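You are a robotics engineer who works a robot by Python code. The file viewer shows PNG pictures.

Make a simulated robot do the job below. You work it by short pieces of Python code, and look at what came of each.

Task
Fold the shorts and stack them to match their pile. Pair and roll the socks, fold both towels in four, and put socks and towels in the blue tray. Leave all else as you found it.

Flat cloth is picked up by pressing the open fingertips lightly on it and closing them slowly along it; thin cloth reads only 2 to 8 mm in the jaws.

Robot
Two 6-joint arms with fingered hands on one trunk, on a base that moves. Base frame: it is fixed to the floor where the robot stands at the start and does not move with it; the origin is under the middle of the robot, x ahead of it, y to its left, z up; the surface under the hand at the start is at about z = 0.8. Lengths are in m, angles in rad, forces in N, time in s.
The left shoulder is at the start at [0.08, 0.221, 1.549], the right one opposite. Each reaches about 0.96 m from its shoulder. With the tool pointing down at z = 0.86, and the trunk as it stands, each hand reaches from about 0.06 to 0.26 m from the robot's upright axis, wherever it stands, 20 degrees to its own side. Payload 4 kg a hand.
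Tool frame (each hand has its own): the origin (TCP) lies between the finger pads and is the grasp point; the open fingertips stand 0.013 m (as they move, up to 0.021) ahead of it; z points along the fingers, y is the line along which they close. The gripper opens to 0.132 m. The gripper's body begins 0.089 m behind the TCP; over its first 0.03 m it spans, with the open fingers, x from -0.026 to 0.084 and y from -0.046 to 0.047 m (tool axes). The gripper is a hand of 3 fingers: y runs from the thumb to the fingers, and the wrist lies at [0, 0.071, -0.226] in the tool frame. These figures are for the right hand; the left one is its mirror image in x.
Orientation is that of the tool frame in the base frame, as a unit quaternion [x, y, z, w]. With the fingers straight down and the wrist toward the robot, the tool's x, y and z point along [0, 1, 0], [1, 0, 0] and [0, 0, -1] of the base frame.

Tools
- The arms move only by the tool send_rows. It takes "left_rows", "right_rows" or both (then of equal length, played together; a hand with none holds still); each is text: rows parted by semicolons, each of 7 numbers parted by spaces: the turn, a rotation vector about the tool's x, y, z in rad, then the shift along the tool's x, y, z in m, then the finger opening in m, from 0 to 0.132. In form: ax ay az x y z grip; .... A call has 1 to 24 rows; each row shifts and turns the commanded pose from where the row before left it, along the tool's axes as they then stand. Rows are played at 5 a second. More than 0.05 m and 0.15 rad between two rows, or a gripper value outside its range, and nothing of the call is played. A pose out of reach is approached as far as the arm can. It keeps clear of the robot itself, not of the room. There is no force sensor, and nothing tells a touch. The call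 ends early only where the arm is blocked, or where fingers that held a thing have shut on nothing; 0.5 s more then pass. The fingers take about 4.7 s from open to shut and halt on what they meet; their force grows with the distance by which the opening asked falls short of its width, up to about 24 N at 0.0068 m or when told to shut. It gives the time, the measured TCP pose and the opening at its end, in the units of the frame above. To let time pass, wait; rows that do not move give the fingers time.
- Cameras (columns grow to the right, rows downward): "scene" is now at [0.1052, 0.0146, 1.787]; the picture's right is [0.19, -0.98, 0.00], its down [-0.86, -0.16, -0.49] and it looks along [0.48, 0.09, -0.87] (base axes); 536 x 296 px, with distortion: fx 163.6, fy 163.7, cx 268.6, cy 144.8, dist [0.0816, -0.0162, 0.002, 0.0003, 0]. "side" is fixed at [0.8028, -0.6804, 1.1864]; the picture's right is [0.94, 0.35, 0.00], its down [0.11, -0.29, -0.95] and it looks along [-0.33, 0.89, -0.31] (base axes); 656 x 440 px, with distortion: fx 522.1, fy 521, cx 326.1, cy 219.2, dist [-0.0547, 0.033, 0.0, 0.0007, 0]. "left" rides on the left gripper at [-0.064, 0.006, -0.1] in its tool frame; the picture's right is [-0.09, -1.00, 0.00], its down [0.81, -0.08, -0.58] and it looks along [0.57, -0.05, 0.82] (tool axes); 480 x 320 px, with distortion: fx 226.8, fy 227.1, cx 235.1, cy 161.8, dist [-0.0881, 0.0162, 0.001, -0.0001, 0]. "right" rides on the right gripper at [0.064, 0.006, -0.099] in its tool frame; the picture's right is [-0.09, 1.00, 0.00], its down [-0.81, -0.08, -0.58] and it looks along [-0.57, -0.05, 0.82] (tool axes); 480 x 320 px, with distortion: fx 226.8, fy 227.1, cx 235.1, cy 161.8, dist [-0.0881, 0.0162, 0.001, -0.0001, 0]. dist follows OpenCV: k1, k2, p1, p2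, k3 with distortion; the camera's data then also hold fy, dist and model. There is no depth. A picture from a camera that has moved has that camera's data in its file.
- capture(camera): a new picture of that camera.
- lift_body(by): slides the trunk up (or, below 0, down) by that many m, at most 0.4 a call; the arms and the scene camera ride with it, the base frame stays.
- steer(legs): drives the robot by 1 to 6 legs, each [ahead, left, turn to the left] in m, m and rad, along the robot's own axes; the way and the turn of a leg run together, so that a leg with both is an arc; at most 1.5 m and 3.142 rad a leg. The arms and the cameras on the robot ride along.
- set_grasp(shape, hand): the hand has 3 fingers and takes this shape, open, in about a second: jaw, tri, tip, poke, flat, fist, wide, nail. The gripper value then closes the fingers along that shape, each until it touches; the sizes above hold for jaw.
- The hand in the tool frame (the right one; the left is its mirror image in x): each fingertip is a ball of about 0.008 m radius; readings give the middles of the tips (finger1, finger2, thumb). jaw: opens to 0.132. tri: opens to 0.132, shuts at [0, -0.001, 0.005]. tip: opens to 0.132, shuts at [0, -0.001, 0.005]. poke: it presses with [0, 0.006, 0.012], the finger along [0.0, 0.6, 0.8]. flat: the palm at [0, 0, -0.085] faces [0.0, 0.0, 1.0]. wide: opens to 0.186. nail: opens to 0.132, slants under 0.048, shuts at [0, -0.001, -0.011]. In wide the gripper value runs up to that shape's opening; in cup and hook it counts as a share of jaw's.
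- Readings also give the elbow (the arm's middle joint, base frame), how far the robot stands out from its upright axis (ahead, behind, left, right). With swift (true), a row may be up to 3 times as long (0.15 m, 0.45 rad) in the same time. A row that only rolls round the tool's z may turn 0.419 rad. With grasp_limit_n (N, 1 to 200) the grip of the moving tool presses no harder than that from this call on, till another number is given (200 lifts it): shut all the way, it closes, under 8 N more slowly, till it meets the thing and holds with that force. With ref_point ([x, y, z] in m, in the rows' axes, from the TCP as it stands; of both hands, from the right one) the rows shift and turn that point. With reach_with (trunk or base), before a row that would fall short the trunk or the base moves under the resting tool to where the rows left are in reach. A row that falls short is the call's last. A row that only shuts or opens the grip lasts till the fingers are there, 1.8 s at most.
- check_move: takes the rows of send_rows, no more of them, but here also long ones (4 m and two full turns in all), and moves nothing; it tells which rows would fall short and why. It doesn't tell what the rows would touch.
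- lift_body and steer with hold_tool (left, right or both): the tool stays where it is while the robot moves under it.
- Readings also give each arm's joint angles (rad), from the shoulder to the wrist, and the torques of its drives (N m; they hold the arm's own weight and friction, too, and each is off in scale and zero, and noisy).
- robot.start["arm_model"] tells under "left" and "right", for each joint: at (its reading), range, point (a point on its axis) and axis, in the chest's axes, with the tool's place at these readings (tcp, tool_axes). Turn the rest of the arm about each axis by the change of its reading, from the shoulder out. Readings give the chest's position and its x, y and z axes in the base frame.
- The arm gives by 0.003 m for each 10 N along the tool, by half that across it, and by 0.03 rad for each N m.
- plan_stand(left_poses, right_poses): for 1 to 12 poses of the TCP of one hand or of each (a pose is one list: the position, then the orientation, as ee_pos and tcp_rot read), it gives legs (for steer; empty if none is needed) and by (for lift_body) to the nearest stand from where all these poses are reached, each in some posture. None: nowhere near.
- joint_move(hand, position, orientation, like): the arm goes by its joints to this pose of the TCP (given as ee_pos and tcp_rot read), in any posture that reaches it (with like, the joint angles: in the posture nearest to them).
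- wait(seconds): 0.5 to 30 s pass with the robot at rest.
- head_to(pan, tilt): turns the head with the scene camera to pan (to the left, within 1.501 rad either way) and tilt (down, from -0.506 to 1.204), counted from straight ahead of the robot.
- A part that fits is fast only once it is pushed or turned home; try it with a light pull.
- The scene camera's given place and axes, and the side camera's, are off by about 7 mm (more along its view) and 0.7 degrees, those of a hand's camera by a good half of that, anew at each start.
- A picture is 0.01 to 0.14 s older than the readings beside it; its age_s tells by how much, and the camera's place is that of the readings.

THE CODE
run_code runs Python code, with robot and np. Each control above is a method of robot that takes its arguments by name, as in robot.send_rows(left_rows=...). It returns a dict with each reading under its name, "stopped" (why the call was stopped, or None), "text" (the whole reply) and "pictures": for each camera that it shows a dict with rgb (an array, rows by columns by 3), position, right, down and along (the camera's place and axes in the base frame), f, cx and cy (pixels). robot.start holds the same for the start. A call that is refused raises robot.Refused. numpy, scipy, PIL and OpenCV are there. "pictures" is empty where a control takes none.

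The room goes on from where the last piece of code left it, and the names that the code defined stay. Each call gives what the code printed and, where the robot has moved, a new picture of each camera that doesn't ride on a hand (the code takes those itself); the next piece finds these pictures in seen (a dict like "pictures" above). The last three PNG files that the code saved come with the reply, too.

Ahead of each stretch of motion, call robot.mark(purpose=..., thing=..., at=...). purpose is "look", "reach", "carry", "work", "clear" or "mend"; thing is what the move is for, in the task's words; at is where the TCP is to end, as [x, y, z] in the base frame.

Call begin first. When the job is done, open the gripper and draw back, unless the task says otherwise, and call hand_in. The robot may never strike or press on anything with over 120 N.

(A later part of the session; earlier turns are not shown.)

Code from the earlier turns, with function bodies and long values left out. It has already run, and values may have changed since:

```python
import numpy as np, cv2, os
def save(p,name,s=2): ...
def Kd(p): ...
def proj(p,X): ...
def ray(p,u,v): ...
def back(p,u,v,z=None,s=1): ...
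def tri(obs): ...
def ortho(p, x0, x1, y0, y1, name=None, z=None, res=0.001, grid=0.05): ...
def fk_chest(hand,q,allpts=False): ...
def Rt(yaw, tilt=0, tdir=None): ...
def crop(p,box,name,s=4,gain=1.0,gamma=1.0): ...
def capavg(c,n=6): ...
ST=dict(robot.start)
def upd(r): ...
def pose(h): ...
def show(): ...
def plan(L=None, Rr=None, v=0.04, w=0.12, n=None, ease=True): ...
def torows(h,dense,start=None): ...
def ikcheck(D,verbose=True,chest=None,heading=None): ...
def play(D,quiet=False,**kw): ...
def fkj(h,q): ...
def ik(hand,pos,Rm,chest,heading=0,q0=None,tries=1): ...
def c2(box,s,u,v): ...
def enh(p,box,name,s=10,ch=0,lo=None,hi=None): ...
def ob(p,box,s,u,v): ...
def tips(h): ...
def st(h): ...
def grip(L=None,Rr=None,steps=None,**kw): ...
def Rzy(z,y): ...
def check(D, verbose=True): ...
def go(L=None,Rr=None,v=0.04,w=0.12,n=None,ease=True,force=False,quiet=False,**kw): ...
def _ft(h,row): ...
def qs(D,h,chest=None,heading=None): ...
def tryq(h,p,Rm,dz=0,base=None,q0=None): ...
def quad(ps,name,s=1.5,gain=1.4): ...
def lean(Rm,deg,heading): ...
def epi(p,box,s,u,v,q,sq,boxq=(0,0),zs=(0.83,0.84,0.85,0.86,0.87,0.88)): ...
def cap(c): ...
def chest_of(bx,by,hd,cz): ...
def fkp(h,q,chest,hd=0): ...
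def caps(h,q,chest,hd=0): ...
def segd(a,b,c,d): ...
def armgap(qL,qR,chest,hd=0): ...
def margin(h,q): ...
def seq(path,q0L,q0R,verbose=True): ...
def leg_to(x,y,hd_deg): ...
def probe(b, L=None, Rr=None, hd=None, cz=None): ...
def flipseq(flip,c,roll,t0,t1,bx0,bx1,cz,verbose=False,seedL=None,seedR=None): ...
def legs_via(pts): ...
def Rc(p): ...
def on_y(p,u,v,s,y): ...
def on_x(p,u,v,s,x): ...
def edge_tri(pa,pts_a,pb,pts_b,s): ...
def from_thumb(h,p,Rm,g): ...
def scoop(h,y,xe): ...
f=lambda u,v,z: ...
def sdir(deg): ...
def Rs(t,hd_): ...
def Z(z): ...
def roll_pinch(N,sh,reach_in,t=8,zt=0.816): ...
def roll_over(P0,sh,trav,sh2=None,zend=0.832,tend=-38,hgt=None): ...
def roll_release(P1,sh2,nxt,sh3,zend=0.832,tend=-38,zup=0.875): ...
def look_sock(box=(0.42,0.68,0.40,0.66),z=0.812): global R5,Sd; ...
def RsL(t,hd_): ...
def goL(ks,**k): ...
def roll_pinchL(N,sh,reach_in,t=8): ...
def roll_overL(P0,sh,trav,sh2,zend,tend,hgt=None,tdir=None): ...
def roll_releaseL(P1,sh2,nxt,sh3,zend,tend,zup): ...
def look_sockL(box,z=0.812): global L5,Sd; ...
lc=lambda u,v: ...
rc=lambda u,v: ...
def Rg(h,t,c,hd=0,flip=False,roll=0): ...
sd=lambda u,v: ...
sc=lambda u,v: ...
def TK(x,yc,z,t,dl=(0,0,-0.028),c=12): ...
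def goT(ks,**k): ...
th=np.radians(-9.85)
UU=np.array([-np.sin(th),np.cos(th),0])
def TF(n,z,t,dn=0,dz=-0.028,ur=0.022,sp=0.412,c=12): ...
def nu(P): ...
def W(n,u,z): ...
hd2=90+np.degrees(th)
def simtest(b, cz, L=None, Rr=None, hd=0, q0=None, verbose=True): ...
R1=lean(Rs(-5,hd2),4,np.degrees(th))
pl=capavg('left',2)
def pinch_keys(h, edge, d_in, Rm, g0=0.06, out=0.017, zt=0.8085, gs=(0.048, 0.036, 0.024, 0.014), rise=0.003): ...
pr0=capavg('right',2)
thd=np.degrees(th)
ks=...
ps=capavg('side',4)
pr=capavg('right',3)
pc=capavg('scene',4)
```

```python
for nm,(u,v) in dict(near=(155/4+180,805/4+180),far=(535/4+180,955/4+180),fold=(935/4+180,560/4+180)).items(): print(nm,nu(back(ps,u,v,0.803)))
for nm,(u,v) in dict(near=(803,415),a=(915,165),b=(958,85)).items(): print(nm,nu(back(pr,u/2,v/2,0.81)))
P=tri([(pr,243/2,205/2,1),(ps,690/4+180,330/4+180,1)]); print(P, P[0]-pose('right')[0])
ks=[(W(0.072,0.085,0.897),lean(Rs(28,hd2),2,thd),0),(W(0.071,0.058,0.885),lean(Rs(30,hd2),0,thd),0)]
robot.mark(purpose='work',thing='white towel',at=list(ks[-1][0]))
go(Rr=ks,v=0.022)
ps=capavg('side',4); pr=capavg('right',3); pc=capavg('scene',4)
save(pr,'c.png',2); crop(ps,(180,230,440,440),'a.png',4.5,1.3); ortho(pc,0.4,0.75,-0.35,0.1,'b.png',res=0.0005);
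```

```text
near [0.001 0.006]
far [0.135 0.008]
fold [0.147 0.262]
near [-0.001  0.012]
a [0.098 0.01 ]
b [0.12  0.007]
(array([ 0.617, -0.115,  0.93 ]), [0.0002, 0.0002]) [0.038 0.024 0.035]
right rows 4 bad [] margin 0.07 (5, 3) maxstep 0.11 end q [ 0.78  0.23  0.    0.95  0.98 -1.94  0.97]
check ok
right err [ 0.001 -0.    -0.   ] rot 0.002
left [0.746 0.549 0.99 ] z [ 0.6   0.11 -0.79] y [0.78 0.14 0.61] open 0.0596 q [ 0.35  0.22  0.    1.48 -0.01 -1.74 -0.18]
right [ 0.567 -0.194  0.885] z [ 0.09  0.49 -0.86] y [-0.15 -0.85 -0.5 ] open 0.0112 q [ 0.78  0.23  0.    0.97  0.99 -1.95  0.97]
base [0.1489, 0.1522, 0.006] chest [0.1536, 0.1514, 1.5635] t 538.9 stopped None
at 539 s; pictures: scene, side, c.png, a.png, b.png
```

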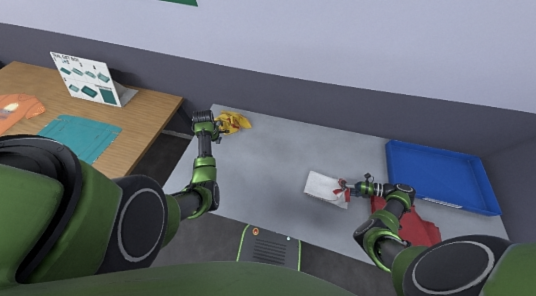

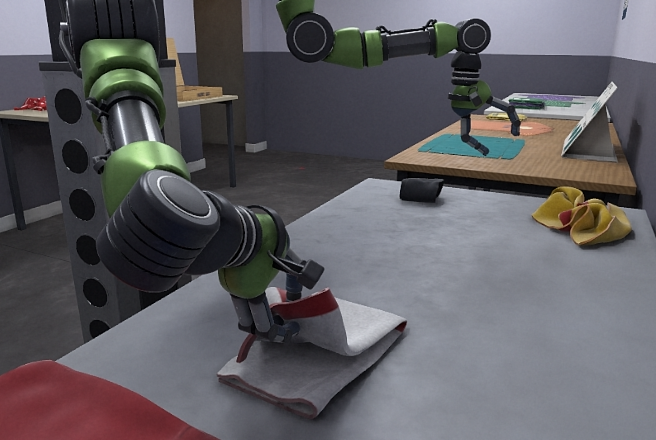

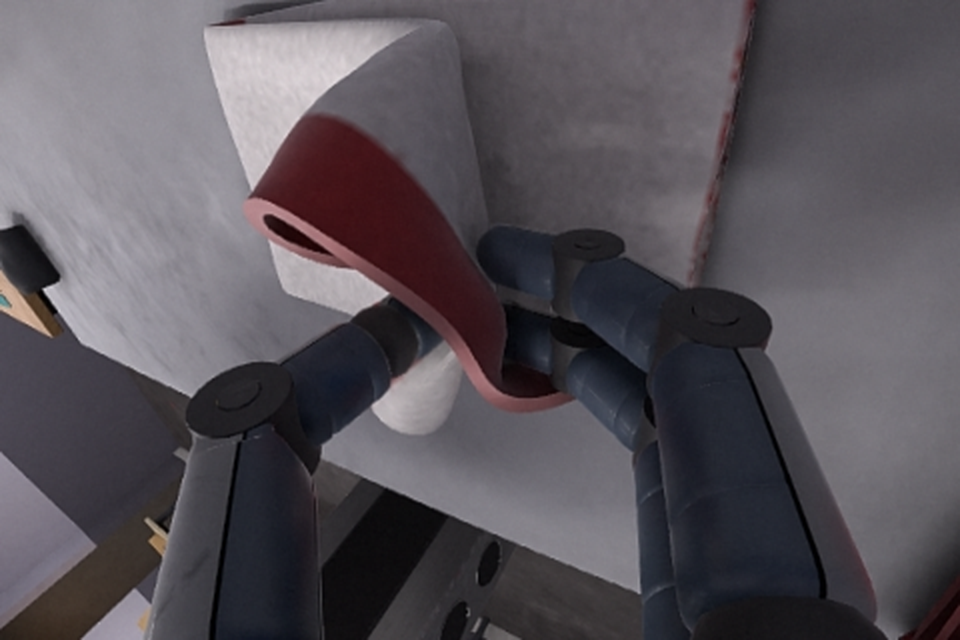

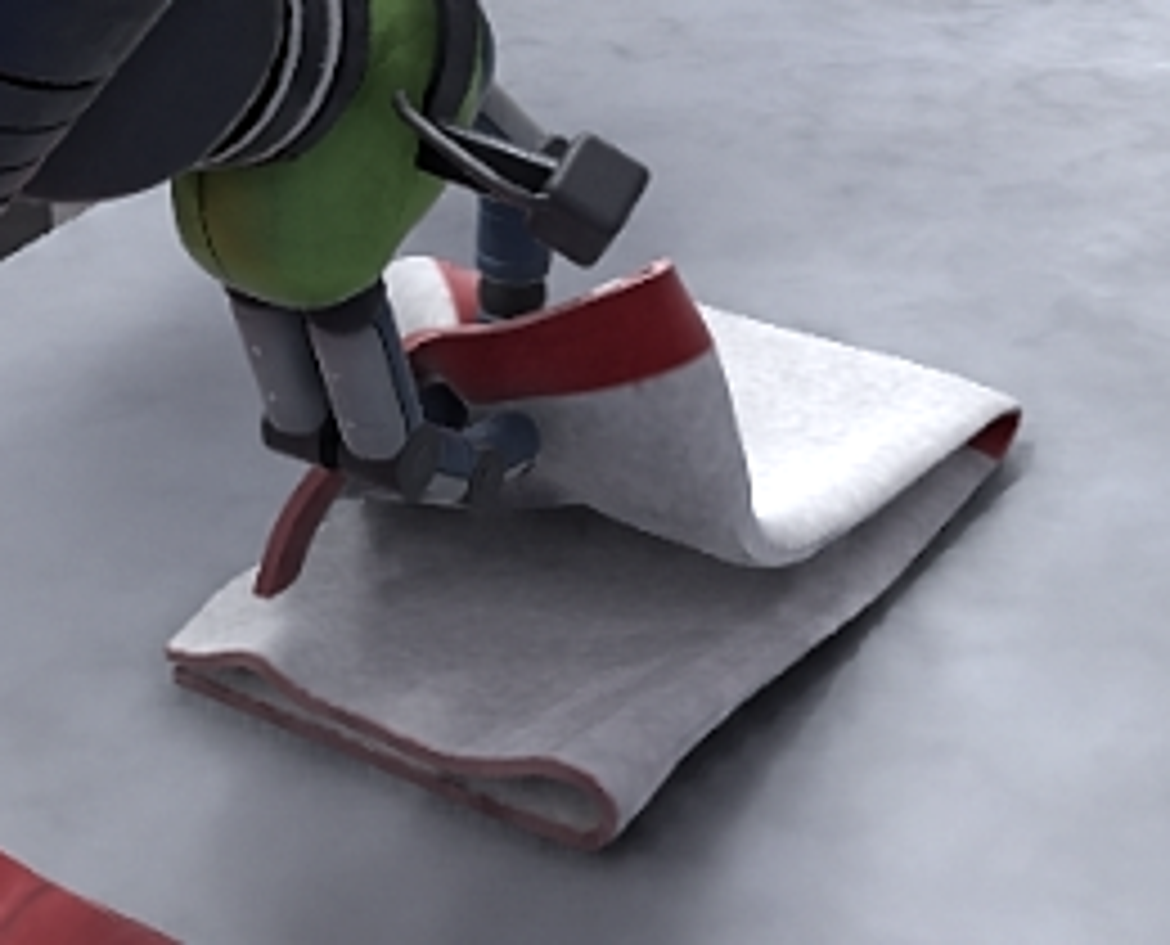

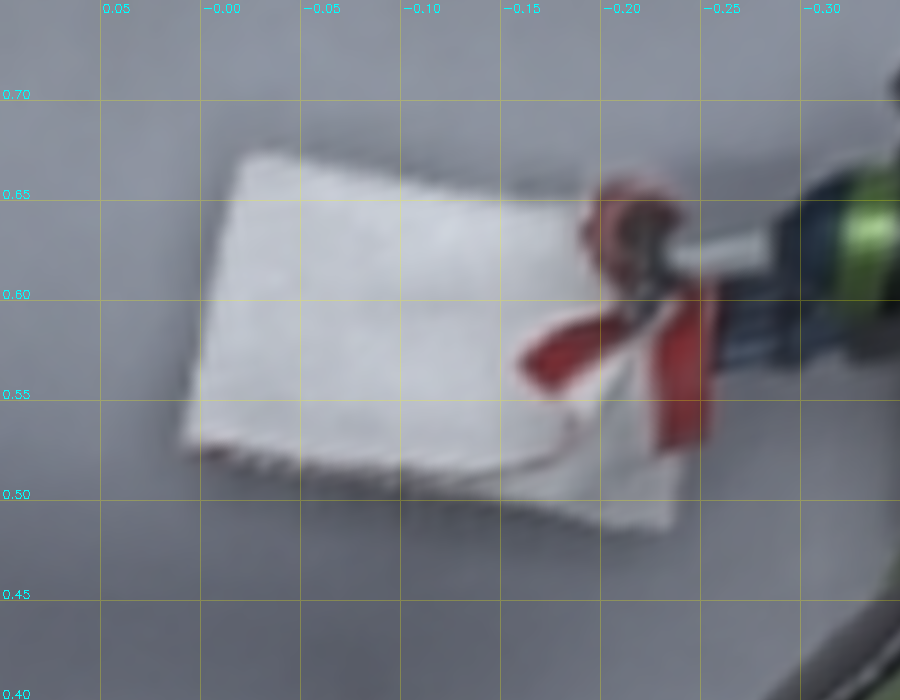

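```python
Ra=lean(Rs(28,hd2),0,thd)
ks=[(W(0.074,0.055,0.86),Ra,0),(W(0.076,0.052,0.84),lean(Rs(25,hd2),0,thd),0)]
robot.mark(purpose='work',thing='white towel',at=list(ks[-1][0]))
go(Rr=ks,v=0.018,quiet=True)
ps0=capavg('side',3); t=tips('right')[2]; print(tips('right'))
robot.mark(purpose='clear',thing='white towel',at=list(W(0.076,0.035,0.84)))
go(Rr=[from_thumb('right',t+[0,0,0.002],Rs(20,hd2),0.03),from_thumb('right',t+UU*0.005+[0,0,0.0],Rs(10,hd2),0.068)],v=0.02,w=0.08)
ps=capavg('side',4); pr=capavg('right',3); pc=capavg('scene',4)
save(pr,'c.png',2); crop(ps,(180,230,440,440),'a.png',4.5,1.3); ortho(pc,0.4,0.75,-0.35,0.1,'b.png',res=0.0005); print(tips('right'))
```

```text
check ok
[[ 0.581 -0.21   0.834]
 [ 0.557 -0.204  0.834]
 [ 0.572 -0.191  0.843]]
right rows 7 bad [] margin 0.22 (5, 0) maxstep 0.06 end q [ 0.71  0.18  0.    1.04  0.73 -1.71  0.96]
check ok
right err [ 0.001  0.001 -0.   ] rot 0.006
left [0.746 0.549 0.99 ] z [ 0.6   0.11 -0.79] y [0.78 0.14 0.61] open 0.0596 q [ 0.35  0.22  0.    1.48 -0.01 -1.74 -0.18]
right [ 0.566 -0.228  0.839] z [ 0.03  0.18 -0.98] y [-0.17 -0.97 -0.18] open 0.0676 q [ 0.71  0.18  0.    1.05  0.74 -1.72  0.96]
base [0.1489, 0.1522, 0.006] chest [0.1535, 0.1517, 1.5635] t 542.3 stopped None
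[[ 0.571 -0.269  0.827]
 [ 0.547 -0.265  0.827]
 [ 0.573 -0.185  0.843]]
at 542 s; pictures: scene, side, c.png, a.png, b.png
```

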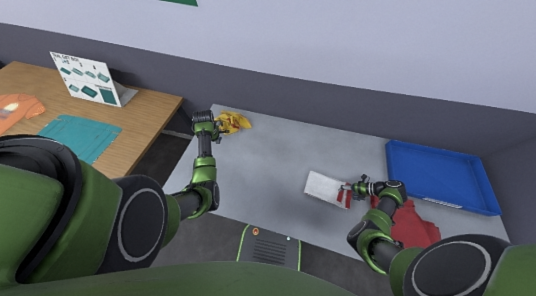

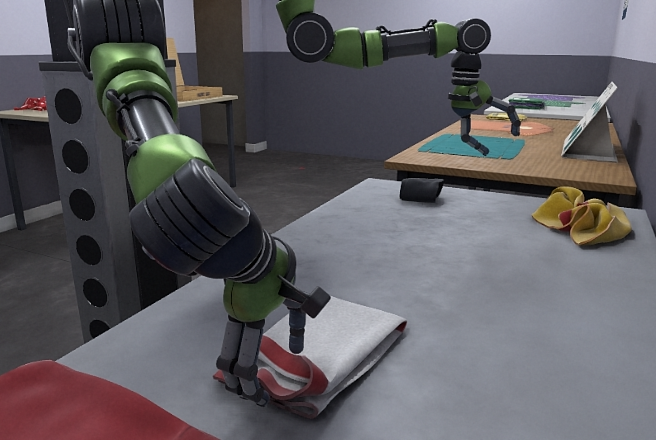

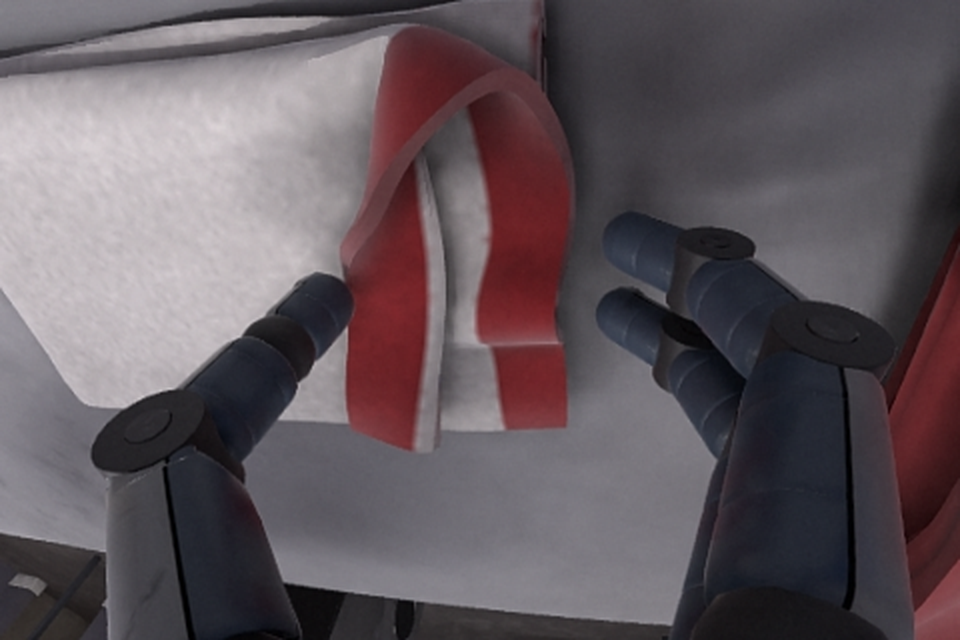

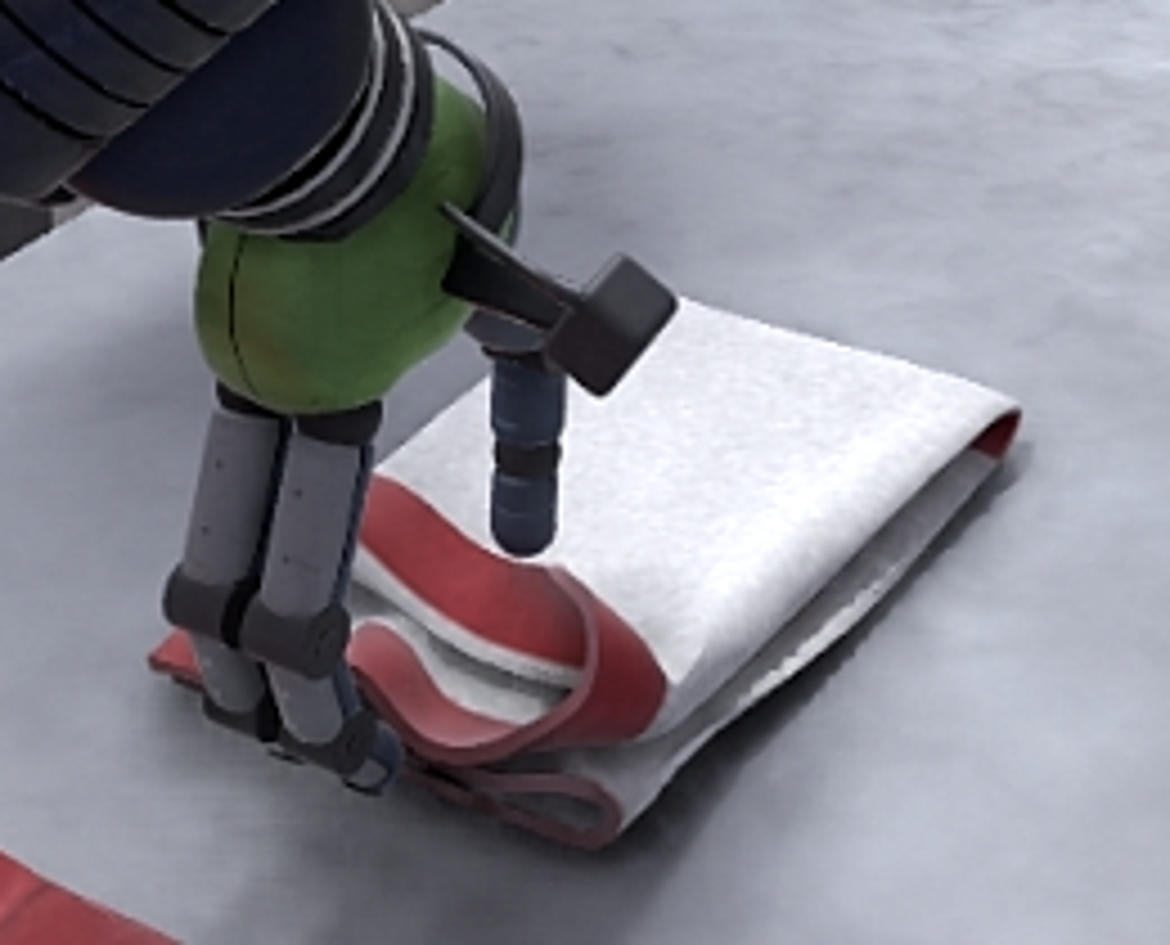

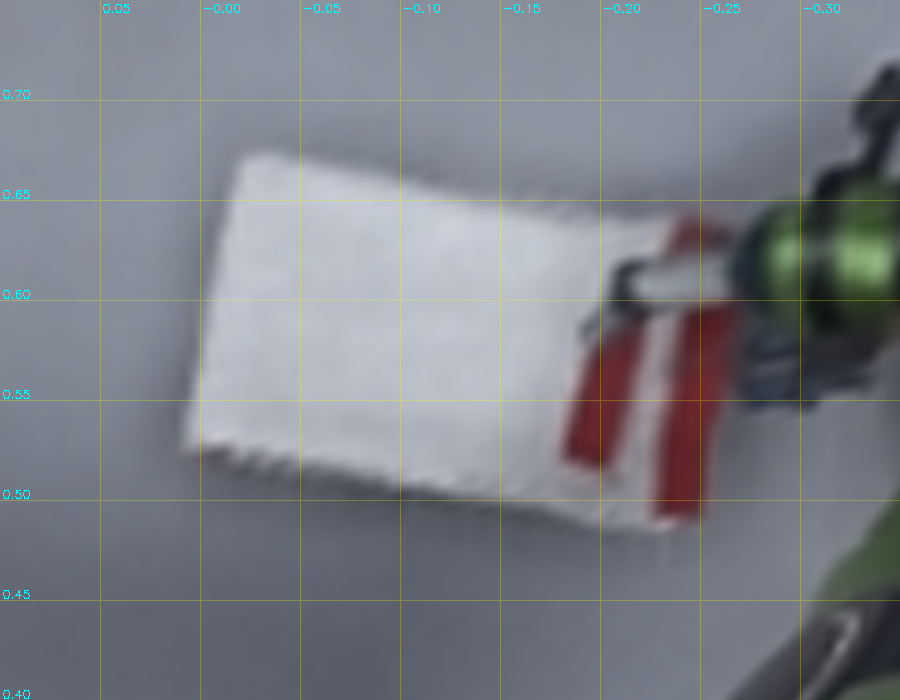

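```python
for nm,(a,b,c,d) in dict(lip=(343,255,555,568),corner=(350,425,378,476),inner=(566,427,150,660)).items():
    P,e=tri([(pr,a/2,b/2,1),(ps,c/4.5+180,d/4.5+230,1)]); print(nm,P,nu(P),e)
print(nu(tips('right')[2]))
ps=capavg('side',8); crop(ps,(230,310,350,420),'a.png',9,1.4)
```

```text
lip [ 0.584 -0.197  0.838] [0.089 0.058] [0.0001, 0.0001]
corner [ 0.516 -0.165  0.833] [0.016 0.078] [0.0003, 0.0003]
inner [ 0.487 -0.24   0.812] [-0.    -0.001] [0.0008, 0.0008]
[0.076 0.068]
at 542 s; pictures: a.png
```

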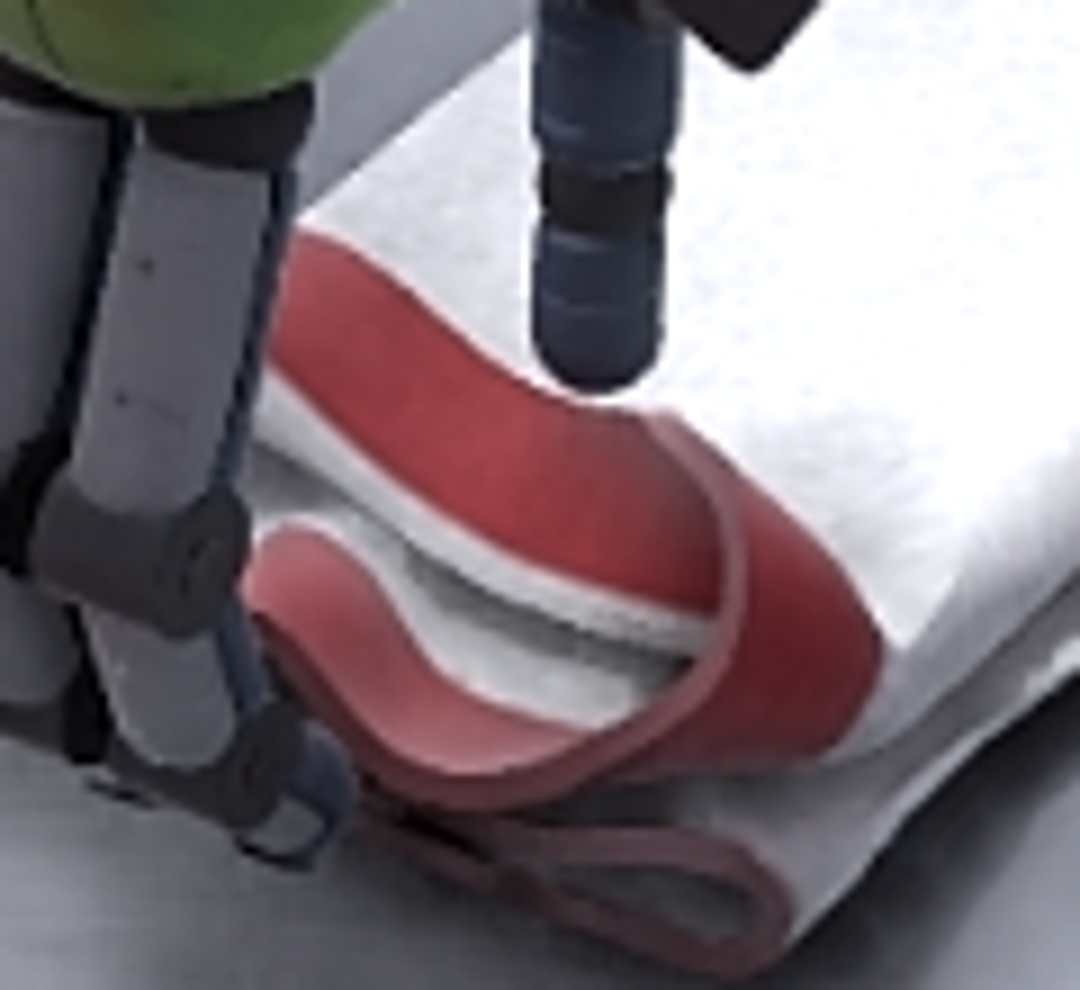

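```python
Rb=Rs(-22,hd2)
ks=[from_thumb('right',W(0.070,0.088,0.848),Rs(-6,hd2),0.06),from_thumb('right',W(0.066,0.088,0.827),Rb,0.048),from_thumb('right',W(0.063,0.045,0.828),Rb,0.045),from_thumb('right',W(0.06,0.012,0.833),Rs(-25,hd2),0.045),from_thumb('right',W(0.06,-0.002,0.85),Rs(-25,hd2),0.045),from_thumb('right',W(0.065,0.01,0.91),Rs(-15,hd2),0.045)]
robot.mark(purpose='mend',thing='white towel',at=list(ks[-1][0]))
go(Rr=ks,v=[0.025,0.02,0.014,0.014,0.016,0.03],w=0.1)
ps=capavg('side',4); pr=capavg('right',3); pc=capavg('scene',4)
save(pr,'c.png',2); crop(ps,(180,230,440,440),'a.png',4.5,1.3); ortho(pc,0.4,0.75,-0.35,0.1,'b.png',res=0.0005); print(tips('right'))
```

```text
right rows 16 bad [] margin 0.24 (5, 15) maxstep 0.13 end q [ 0.59 -0.01  0.    1.6   0.4  -1.76  1.2 ]
check ok
right err [-0.001  0.001 -0.   ] rot 0.005
left [0.746 0.55  0.99 ] z [ 0.6   0.11 -0.79] y [0.78 0.14 0.61] open 0.0596 q [ 0.35  0.22  0.    1.48 -0.01 -1.74 -0.18]
right [ 0.547 -0.268  0.922] z [-0.04 -0.26 -0.96] y [-0.17 -0.95  0.26] open 0.0456 q [ 0.6  -0.02  0.    1.61  0.4  -1.76  1.2 ]
base [0.1489, 0.1522, 0.006] chest [0.1532, 0.1521, 1.5635] t 546.2 stopped None
[[ 0.553 -0.301  0.926]
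 [ 0.531 -0.297  0.926]
 [ 0.552 -0.239  0.909]]
at 546 s; pictures: scene, side, c.png, a.png, b.png
```

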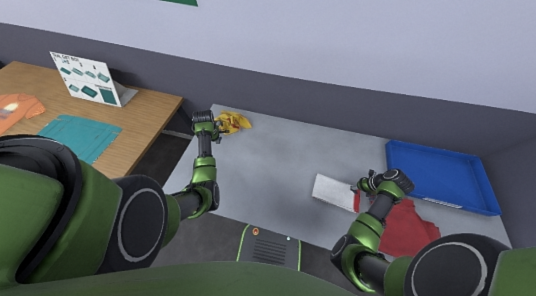

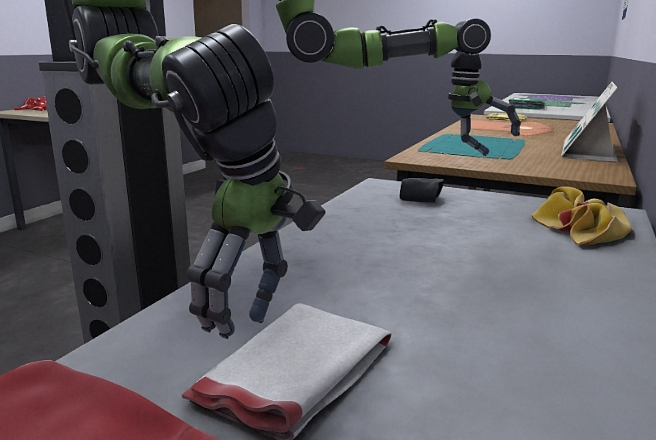

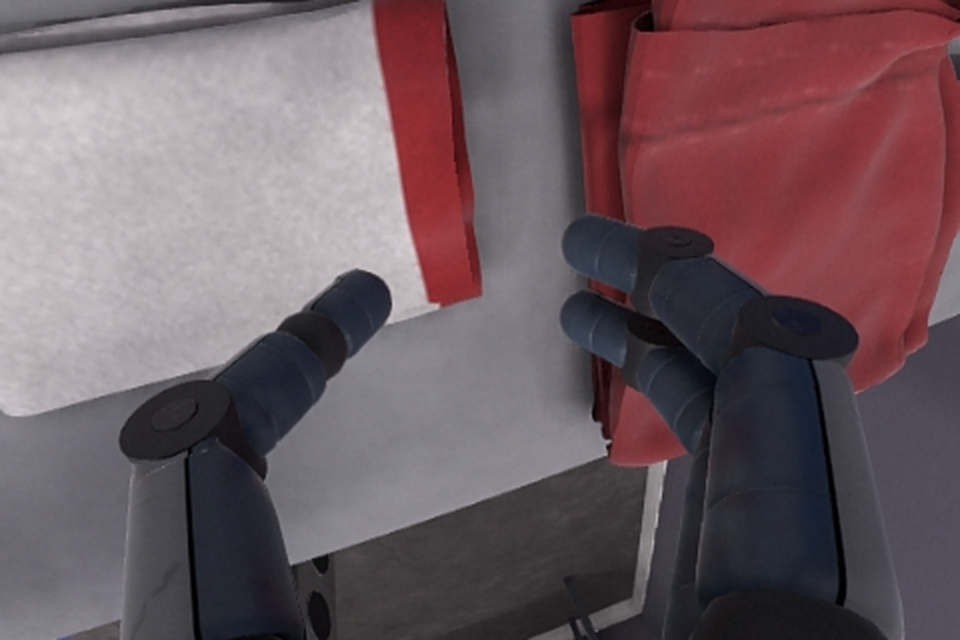

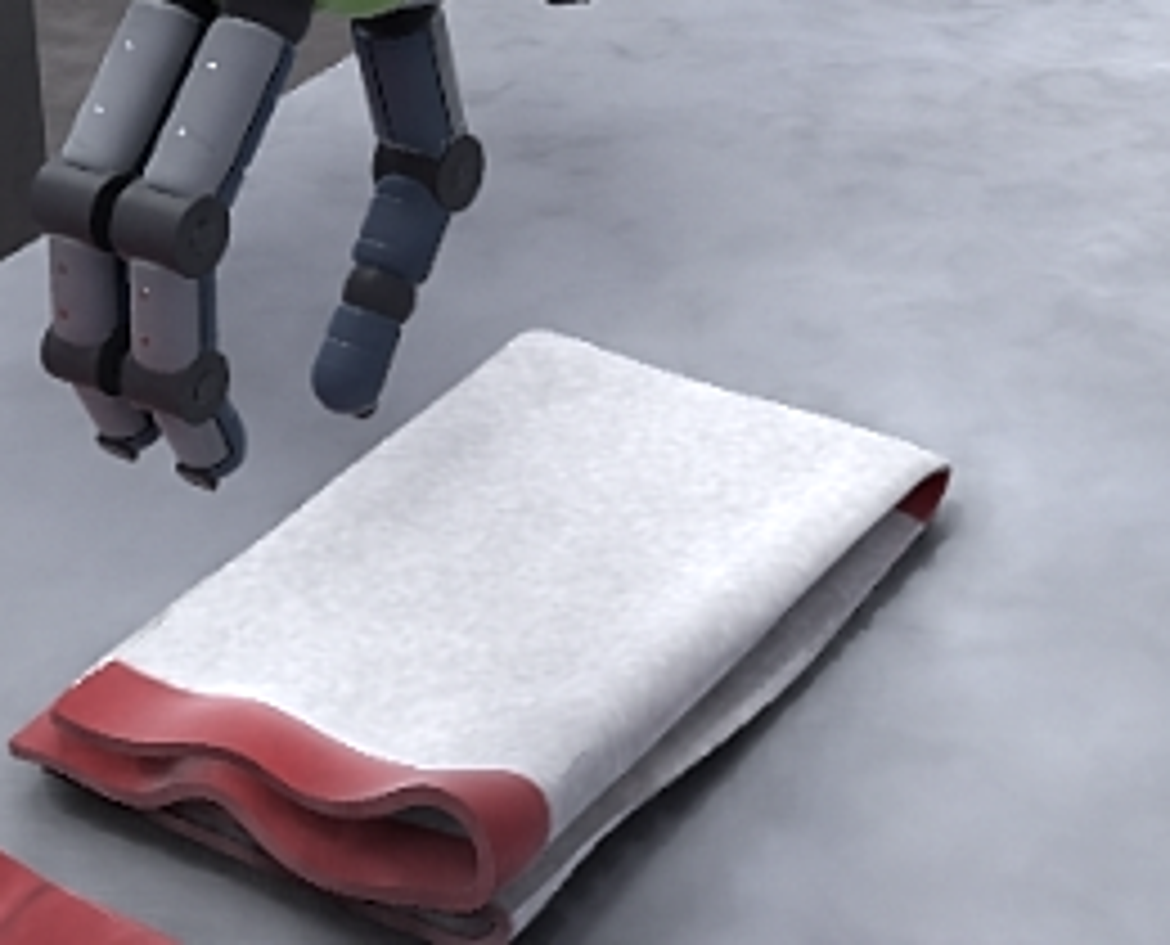

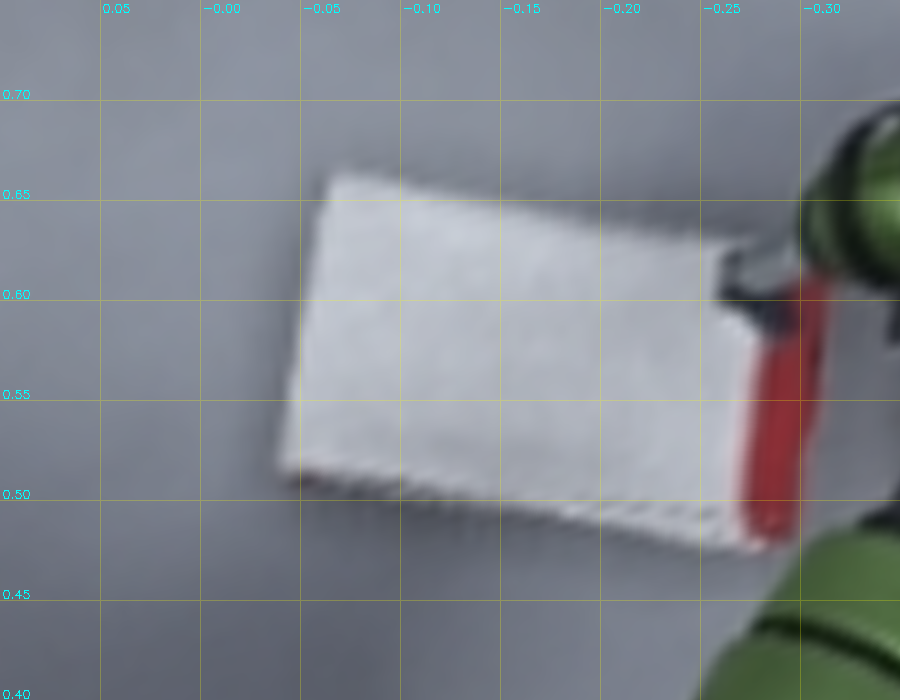

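```python
ps=capavg('side',8); pl=capavg('left',6); pc=capavg('scene',8)
crop(pl,(120,0,320,170),'a.png',6,1.3); crop(ps,(520,175,645,255),'b.png',9,1.3); crop(pc,(195,95,275,150),'c.png',12,1.1)
print(back(pl,391/1.5,135/1.5,0.805))
```

```text
[0.836 0.593 0.805]
at 546 s; pictures: a.png, b.png, c.png
```

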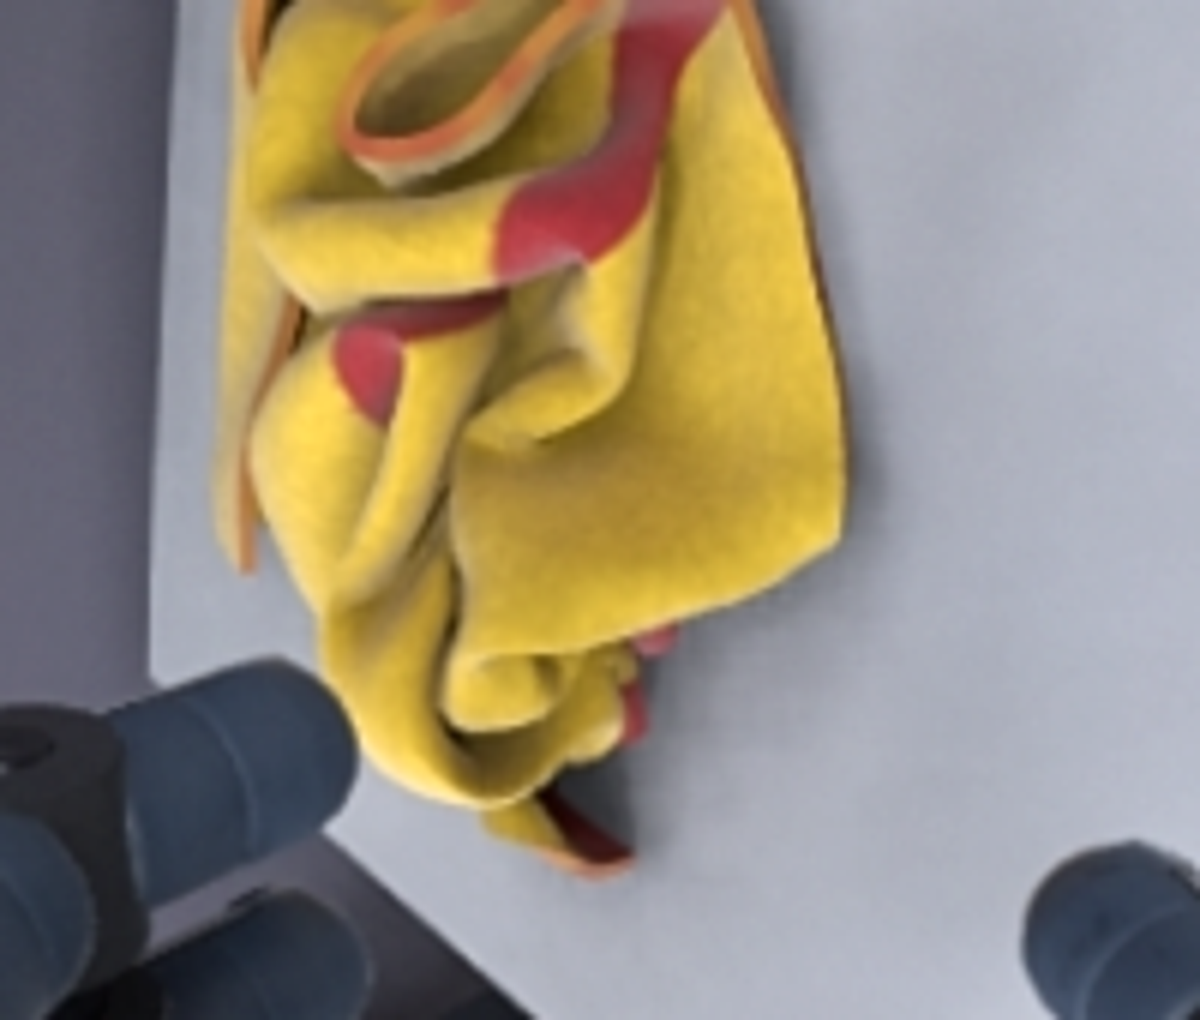

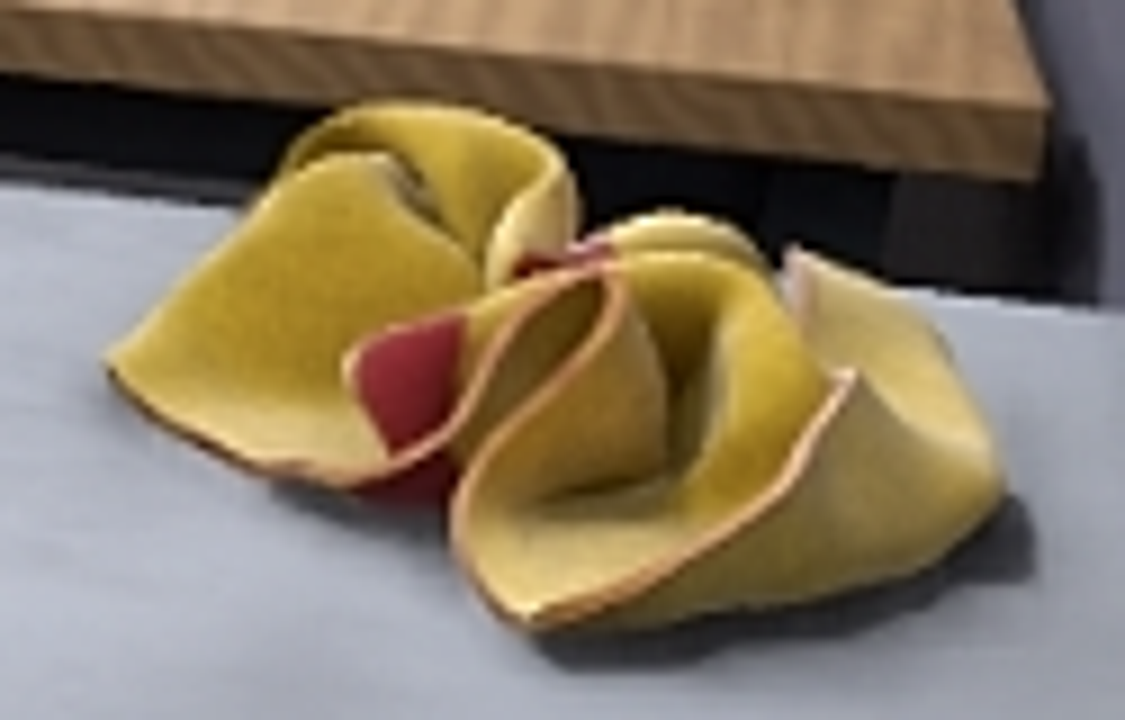

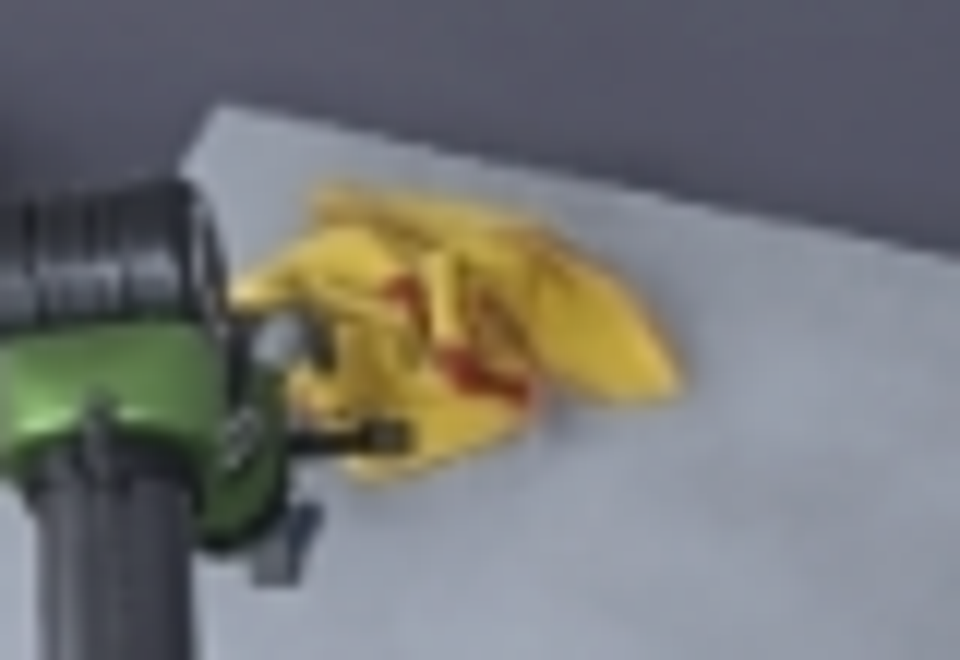

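```python
S=lambda u,v:(ps,u/9+520,v/9+175,1); C=lambda u,v:(pc,u/12+195,v/12+95,1); H=lambda u,v:(pl,u/6+120,v/6,1)
print('A',tri([S(107,368),H(840,542)]))
print('stripe',tri([S(395,475),C(528,398)]))
print('B',tri([S(525,625),C(682,392)]), back(ps,525/9+520,630/9+175,0.805))
print('C',tri([S(793,255),H(245,570)]))
print('looptop',tri([S(610,265),H(360,150)]))
print('A top',tri([S(330,160),H(465,660)]))
print('red corner',back(pl,635/6+120,860/6,0.805))
ortho(pl,0.78,1.1,0.42,0.8,'a.png',z=0.815,res=0.0004); ortho(pc,0.78,1.1,0.35,0.8,'b.png',z=0.815,res=0.0005);
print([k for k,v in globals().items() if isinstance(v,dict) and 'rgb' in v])
```

```text
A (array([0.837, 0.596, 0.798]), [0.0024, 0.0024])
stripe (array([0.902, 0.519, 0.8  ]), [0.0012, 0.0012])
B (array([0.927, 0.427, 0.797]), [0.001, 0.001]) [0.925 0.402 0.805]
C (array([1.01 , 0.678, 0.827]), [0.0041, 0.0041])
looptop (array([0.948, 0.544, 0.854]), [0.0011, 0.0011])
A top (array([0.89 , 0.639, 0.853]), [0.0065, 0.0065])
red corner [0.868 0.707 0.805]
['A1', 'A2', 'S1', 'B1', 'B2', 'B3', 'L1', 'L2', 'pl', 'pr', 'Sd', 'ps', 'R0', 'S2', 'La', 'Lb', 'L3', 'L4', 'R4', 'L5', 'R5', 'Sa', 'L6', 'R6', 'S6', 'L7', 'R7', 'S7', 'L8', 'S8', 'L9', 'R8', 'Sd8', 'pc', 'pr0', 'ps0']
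at 546 s; pictures: a.png, b.png
```

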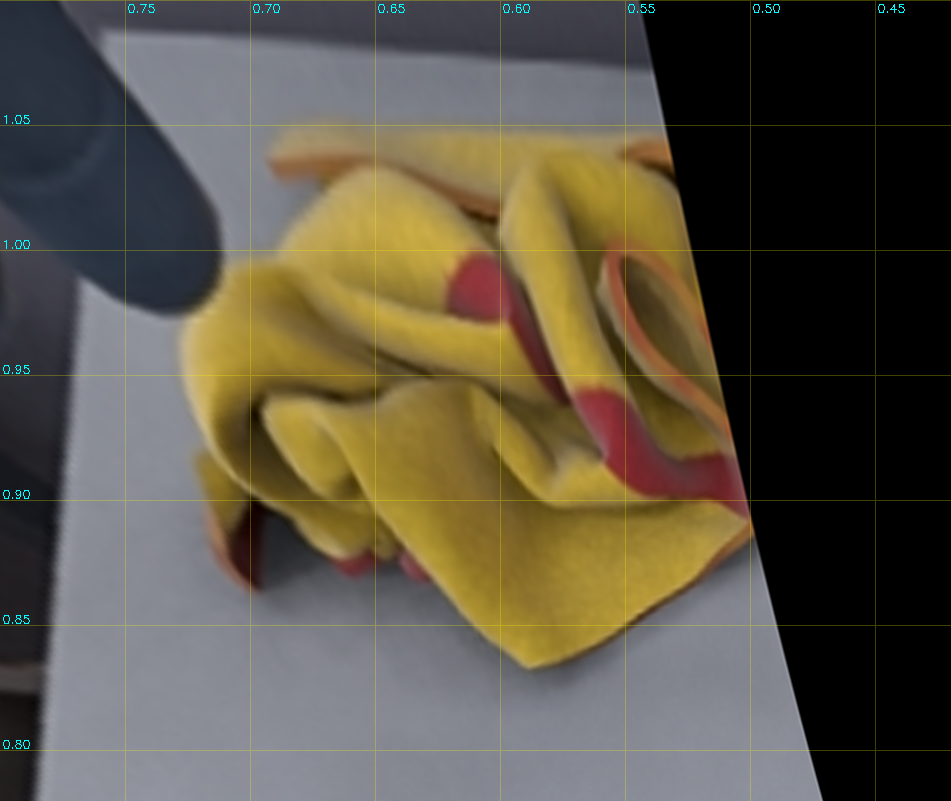

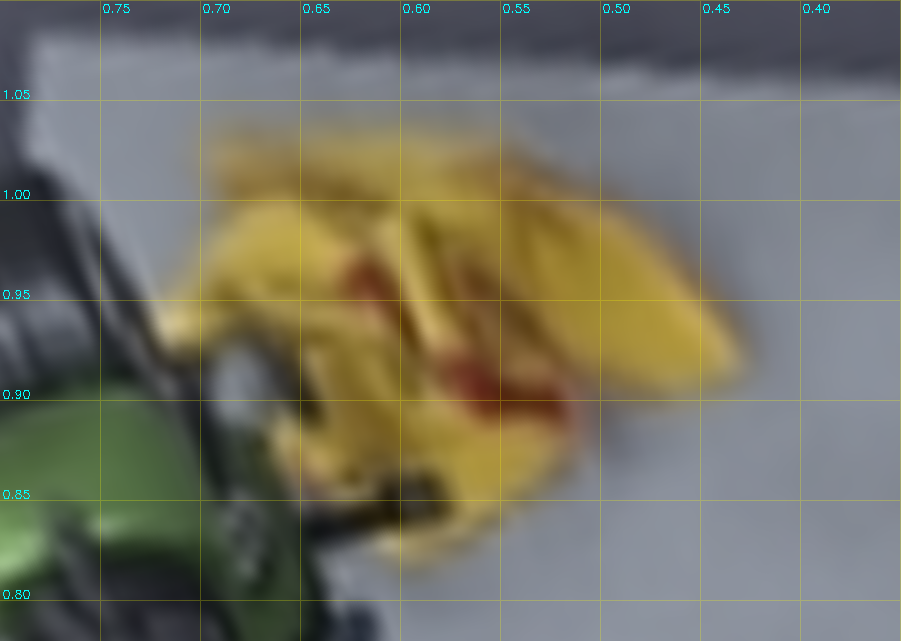

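```python
for b,cz in (((0.21,0.22),1.45),((0.21,0.22),1.40),((0.21,0.15),1.42),((0.21,0.22),1.50)):
  for yaw in (-100,-115):
    for ln in (10,18,26):
        Rm=lean(Rt(yaw),ln,yaw+90)
        print(b,cz,yaw,ln,end=' '); simtest(b,cz,L=[((0.80,0.45,0.95),Rg('left',38,0),0),((0.92,0.42,0.89),Rm,0.05),((0.93,0.445,0.815),Rm,0.05)])
print(ST['stands out'] if 'stands out' in ST else [k for k in ST])
```

```text
(0.21, 0.22) 1.45 -100 10 left rows 11 bad [] margin 0.04 (5, 0) maxstep 0.35 end q [-0.1   0.86  0.    0.21 -0.83 -1.01 -1.15]
(0.21, 0.22) 1.45 -100 18 left rows 11 bad [] margin 0.04 (5, 0) maxstep 0.33 end q [-0.09  0.61  0.    0.66 -0.79 -1.06 -1.21]
(0.21, 0.22) 1.45 -100 26 left rows 11 bad [] margin 0.04 (5, 0) maxstep 0.33 end q [-0.09  0.49  0.    0.83 -0.82 -0.99 -1.14]
(0.21, 0.22) 1.45 -115 10 left rows 11 bad [] margin 0.04 (5, 0) maxstep 0.40 end q [-0.07  0.68  0.    0.55 -0.75 -0.95 -1.51]
(0.21, 0.22) 1.45 -115 18 left rows 11 bad [] margin 0.04 (5, 0) maxstep 0.39 end q [-0.05  0.54  0.    0.78 -0.71 -0.9  -1.51]
(0.21, 0.22) 1.45 -115 26 left rows 11 bad [] margin 0.04 (5, 0) maxstep 0.37 end q [-0.03  0.44  0.    0.9  -0.69 -0.8  -1.45]
(0.21, 0.22) 1.4 -100 10 left rows 11 bad [(0, 0.029), (1, 0.023)] margin 0.00 (5, 0) maxstep 0.40 end q [-0.1   0.66  0.    0.74 -0.72 -1.26 -1.41]
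(0.21, 0.22) 1.4 -100 18 left rows 11 bad [(0, 0.029), (1, 0.016)] margin 0.00 (5, 0) maxstep 0.40 end q [-0.09  0.54  0.    0.94 -0.73 -1.21 -1.36]
(0.21, 0.22) 1.4 -100 26 left rows 11 bad [(0, 0.029), (1, 0.009)] margin 0.00 (5, 0) maxstep 0.40 end q [-0.09  0.44  0.    1.06 -0.75 -1.12 -1.29]
(0.21, 0.22) 1.4 -115 10 left rows 11 bad [(0, 0.029), (1, 0.016)] margin 0.00 (5, 0) maxstep 0.43 end q [-0.07  0.59  0.    0.87 -0.66 -1.13 -1.68]
(0.21, 0.22) 1.4 -115 18 left rows 11 bad [(0, 0.029), (1, 0.008)] margin 0.00 (5, 0) maxstep 0.42 end q [-0.05  0.49  0.    1.02 -0.63 -1.05 -1.65]
(0.21, 0.22) 1.4 -115 26 left rows 11 bad [(0, 0.029)] margin 0.00 (5, 0) maxstep 0.40 end q [-0.03  0.4   0.    1.12 -0.6  -0.94 -1.59]
(0.21, 0.15) 1.42 -100 10 left rows 11 bad [(0, 0.011)] margin 0.00 (5, 0) maxstep 0.35 end q [ 0.02  0.68  0.    0.64 -0.73 -1.13 -1.45]
(0.21, 0.15) 1.42 -100 18 left rows 11 bad [(0, 0.011)] margin 0.00 (5, 0) maxstep 0.33 end q [ 0.03  0.55  0.    0.86 -0.72 -1.08 -1.42]
(0.21, 0.15) 1.42 -100 26 left rows 11 bad [(0, 0.011)] margin 0.00 (5, 0) maxstep 0.33 end q [ 0.04  0.45  0.    0.99 -0.73 -0.99 -1.35]
(0.21, 0.15) 1.42 -115 10 left rows 11 bad [(0, 0.011)] margin 0.00 (5, 0) maxstep 0.41 end q [ 0.05  0.61  0.    0.77 -0.65 -0.99 -1.74]
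(0.21, 0.15) 1.42 -115 18 left rows 11 bad [(0, 0.011)] margin 0.00 (5, 0) maxstep 0.39 end q [ 0.07  0.51  0.    0.93 -0.6  -0.91 -1.72]
(0.21, 0.15) 1.42 -115 26 left rows 11 bad [(0, 0.011)] margin 0.00 (5, 0) maxstep 0.37 end q [ 0.1   0.42  0.    1.03 -0.55 -0.81 -1.69]
(0.21, 0.22) 1.5 -100 10 left rows 11 bad [(8, 0.013), (9, 0.025), (10, 0.035)] margin 0.05 (3, 8) maxstep 0.33 end q [-0.1   0.86  0.    0.09 -0.87 -0.9  -1.06]
(0.21, 0.22) 1.5 -100 18 left rows 11 bad [(10, 0.018)] margin 0.12 (3, 10) maxstep 0.33 end q [-0.09  0.8   0.    0.15 -0.96 -0.84 -0.92]
(0.21, 0.22) 1.5 -100 26 left rows 11 bad [] margin 0.18 (5, 0) maxstep 0.33 end q [-0.09  0.68  0.    0.33 -1.02 -0.8  -0.82]
(0.21, 0.22) 1.5 -115 10 left rows 11 bad [(9, 0.01), (10, 0.022)] margin 0.18 (5, 0) maxstep 0.38 end q [-0.07  0.68  0.    0.43 -0.78 -0.84 -1.43]
(0.21, 0.22) 1.5 -115 18 left rows 11 bad [(10, 0.002)] margin 0.18 (3, 10) maxstep 0.36 end q [-0.05  0.76  0.    0.21 -0.98 -0.65 -1.12]
(0.21, 0.22) 1.5 -115 26 left rows 11 bad [] margin 0.18 (5, 0) maxstep 0.34 end q [-0.03  0.56  0.    0.54 -0.9  -0.63 -1.18]
[0.64, 0.29, 0.43, 0.5]
at 546 s; pictures: none, as the robot has not moved
```

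```python
RB=lean(Rt(-112),15,-22)
robot.mark(purpose='reach',thing='yellow towel',at=[0.92,0.425,0.89])
go(L=[((0.80,0.46,1.0),lean(Rt(-50),25,0),0.05),((0.859,0.377,1.01),RB,0.045)],Rr=[((0.57,-0.21,1.02),lean(Rt(-50),40,15),0.045),((0.62,-0.12,1.12),Rg('right',60,22),0.045)],v=0.045,w=0.14)
upd(robot.steer(legs=legs_via([(0.21,0.20,0)]))); upd(robot.lift_body(by=-0.12)); show()
ps=capavg('side',6); pl=capavg('left',4)
save(pl,'a.png',2.5); crop(ps,(490,130,650,260),'b.png',7,1.3); ortho(pl,0.84,1.06,0.34,0.60,'c.png',z=0.806,res=0.0003,grid=0.02);
```

```text
left rows 17 bad [] margin 0.26 (5, 2) maxstep 0.11 end q [-0.08  0.49  0.    1.12 -0.63 -1.21 -1.68]
right rows 17 bad [(6, 0.003), (7, 0.015), (8, 0.02), (9, 0.015), (10, 0.007)] margin 0.00 (5, 6) maxstep 0.14 end q [ 0.51 -0.24  0.    2.2   0.41 -1.81 -0.67]
right hand would fall short: row 8, 9 (row 8: joint 5 at its end (1 is at the shoulder); short by 0.016 m and 0.14 rad; another posture of the arm reaches the last pose; with reach_with the robot looks for a place from which the rows are in reach)
Traceback (most recent call last):
  File "code184", line 3, in <module>
    go(L=[((0.80,0.46,1.0),lean(Rt(-50),25,0),0.05),((0.859,0.377,1.01),RB,0.045)],Rr=[((0.57,-0.21,1.02),lean(Rt(-50),40,15),0.045),((0.62,-0.12,1.12),Rg('right',60,22),0.045)],v=0.045,w=0.14)
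    ~~^^^^^^^^^^^^^^^^^^^^^^^^^^^^^^^^^^^^^^^^^^^^^^^^^^^^^^^^^^^^^^^^^^^^^^^^^^^^^^^^^^^^^^^^^^^^^^^^^^^^^^^^^^^^^^^^^^^^^^^^^^^^^^^^^^^^^^^^^^^^^^^^^^^^^^^^^^^^^^^^^^^^^^^^^^^^^^^^^^^^^^^^^^^
  File "code20", line 13, in go
    if not b and not force: raise Exception('not in reach')
                            ^^^^^^^^^^^^^^^^^^^^^^^^^^^^^^^
Exception: not in reach
at 546 s; pictures: scene, side
```

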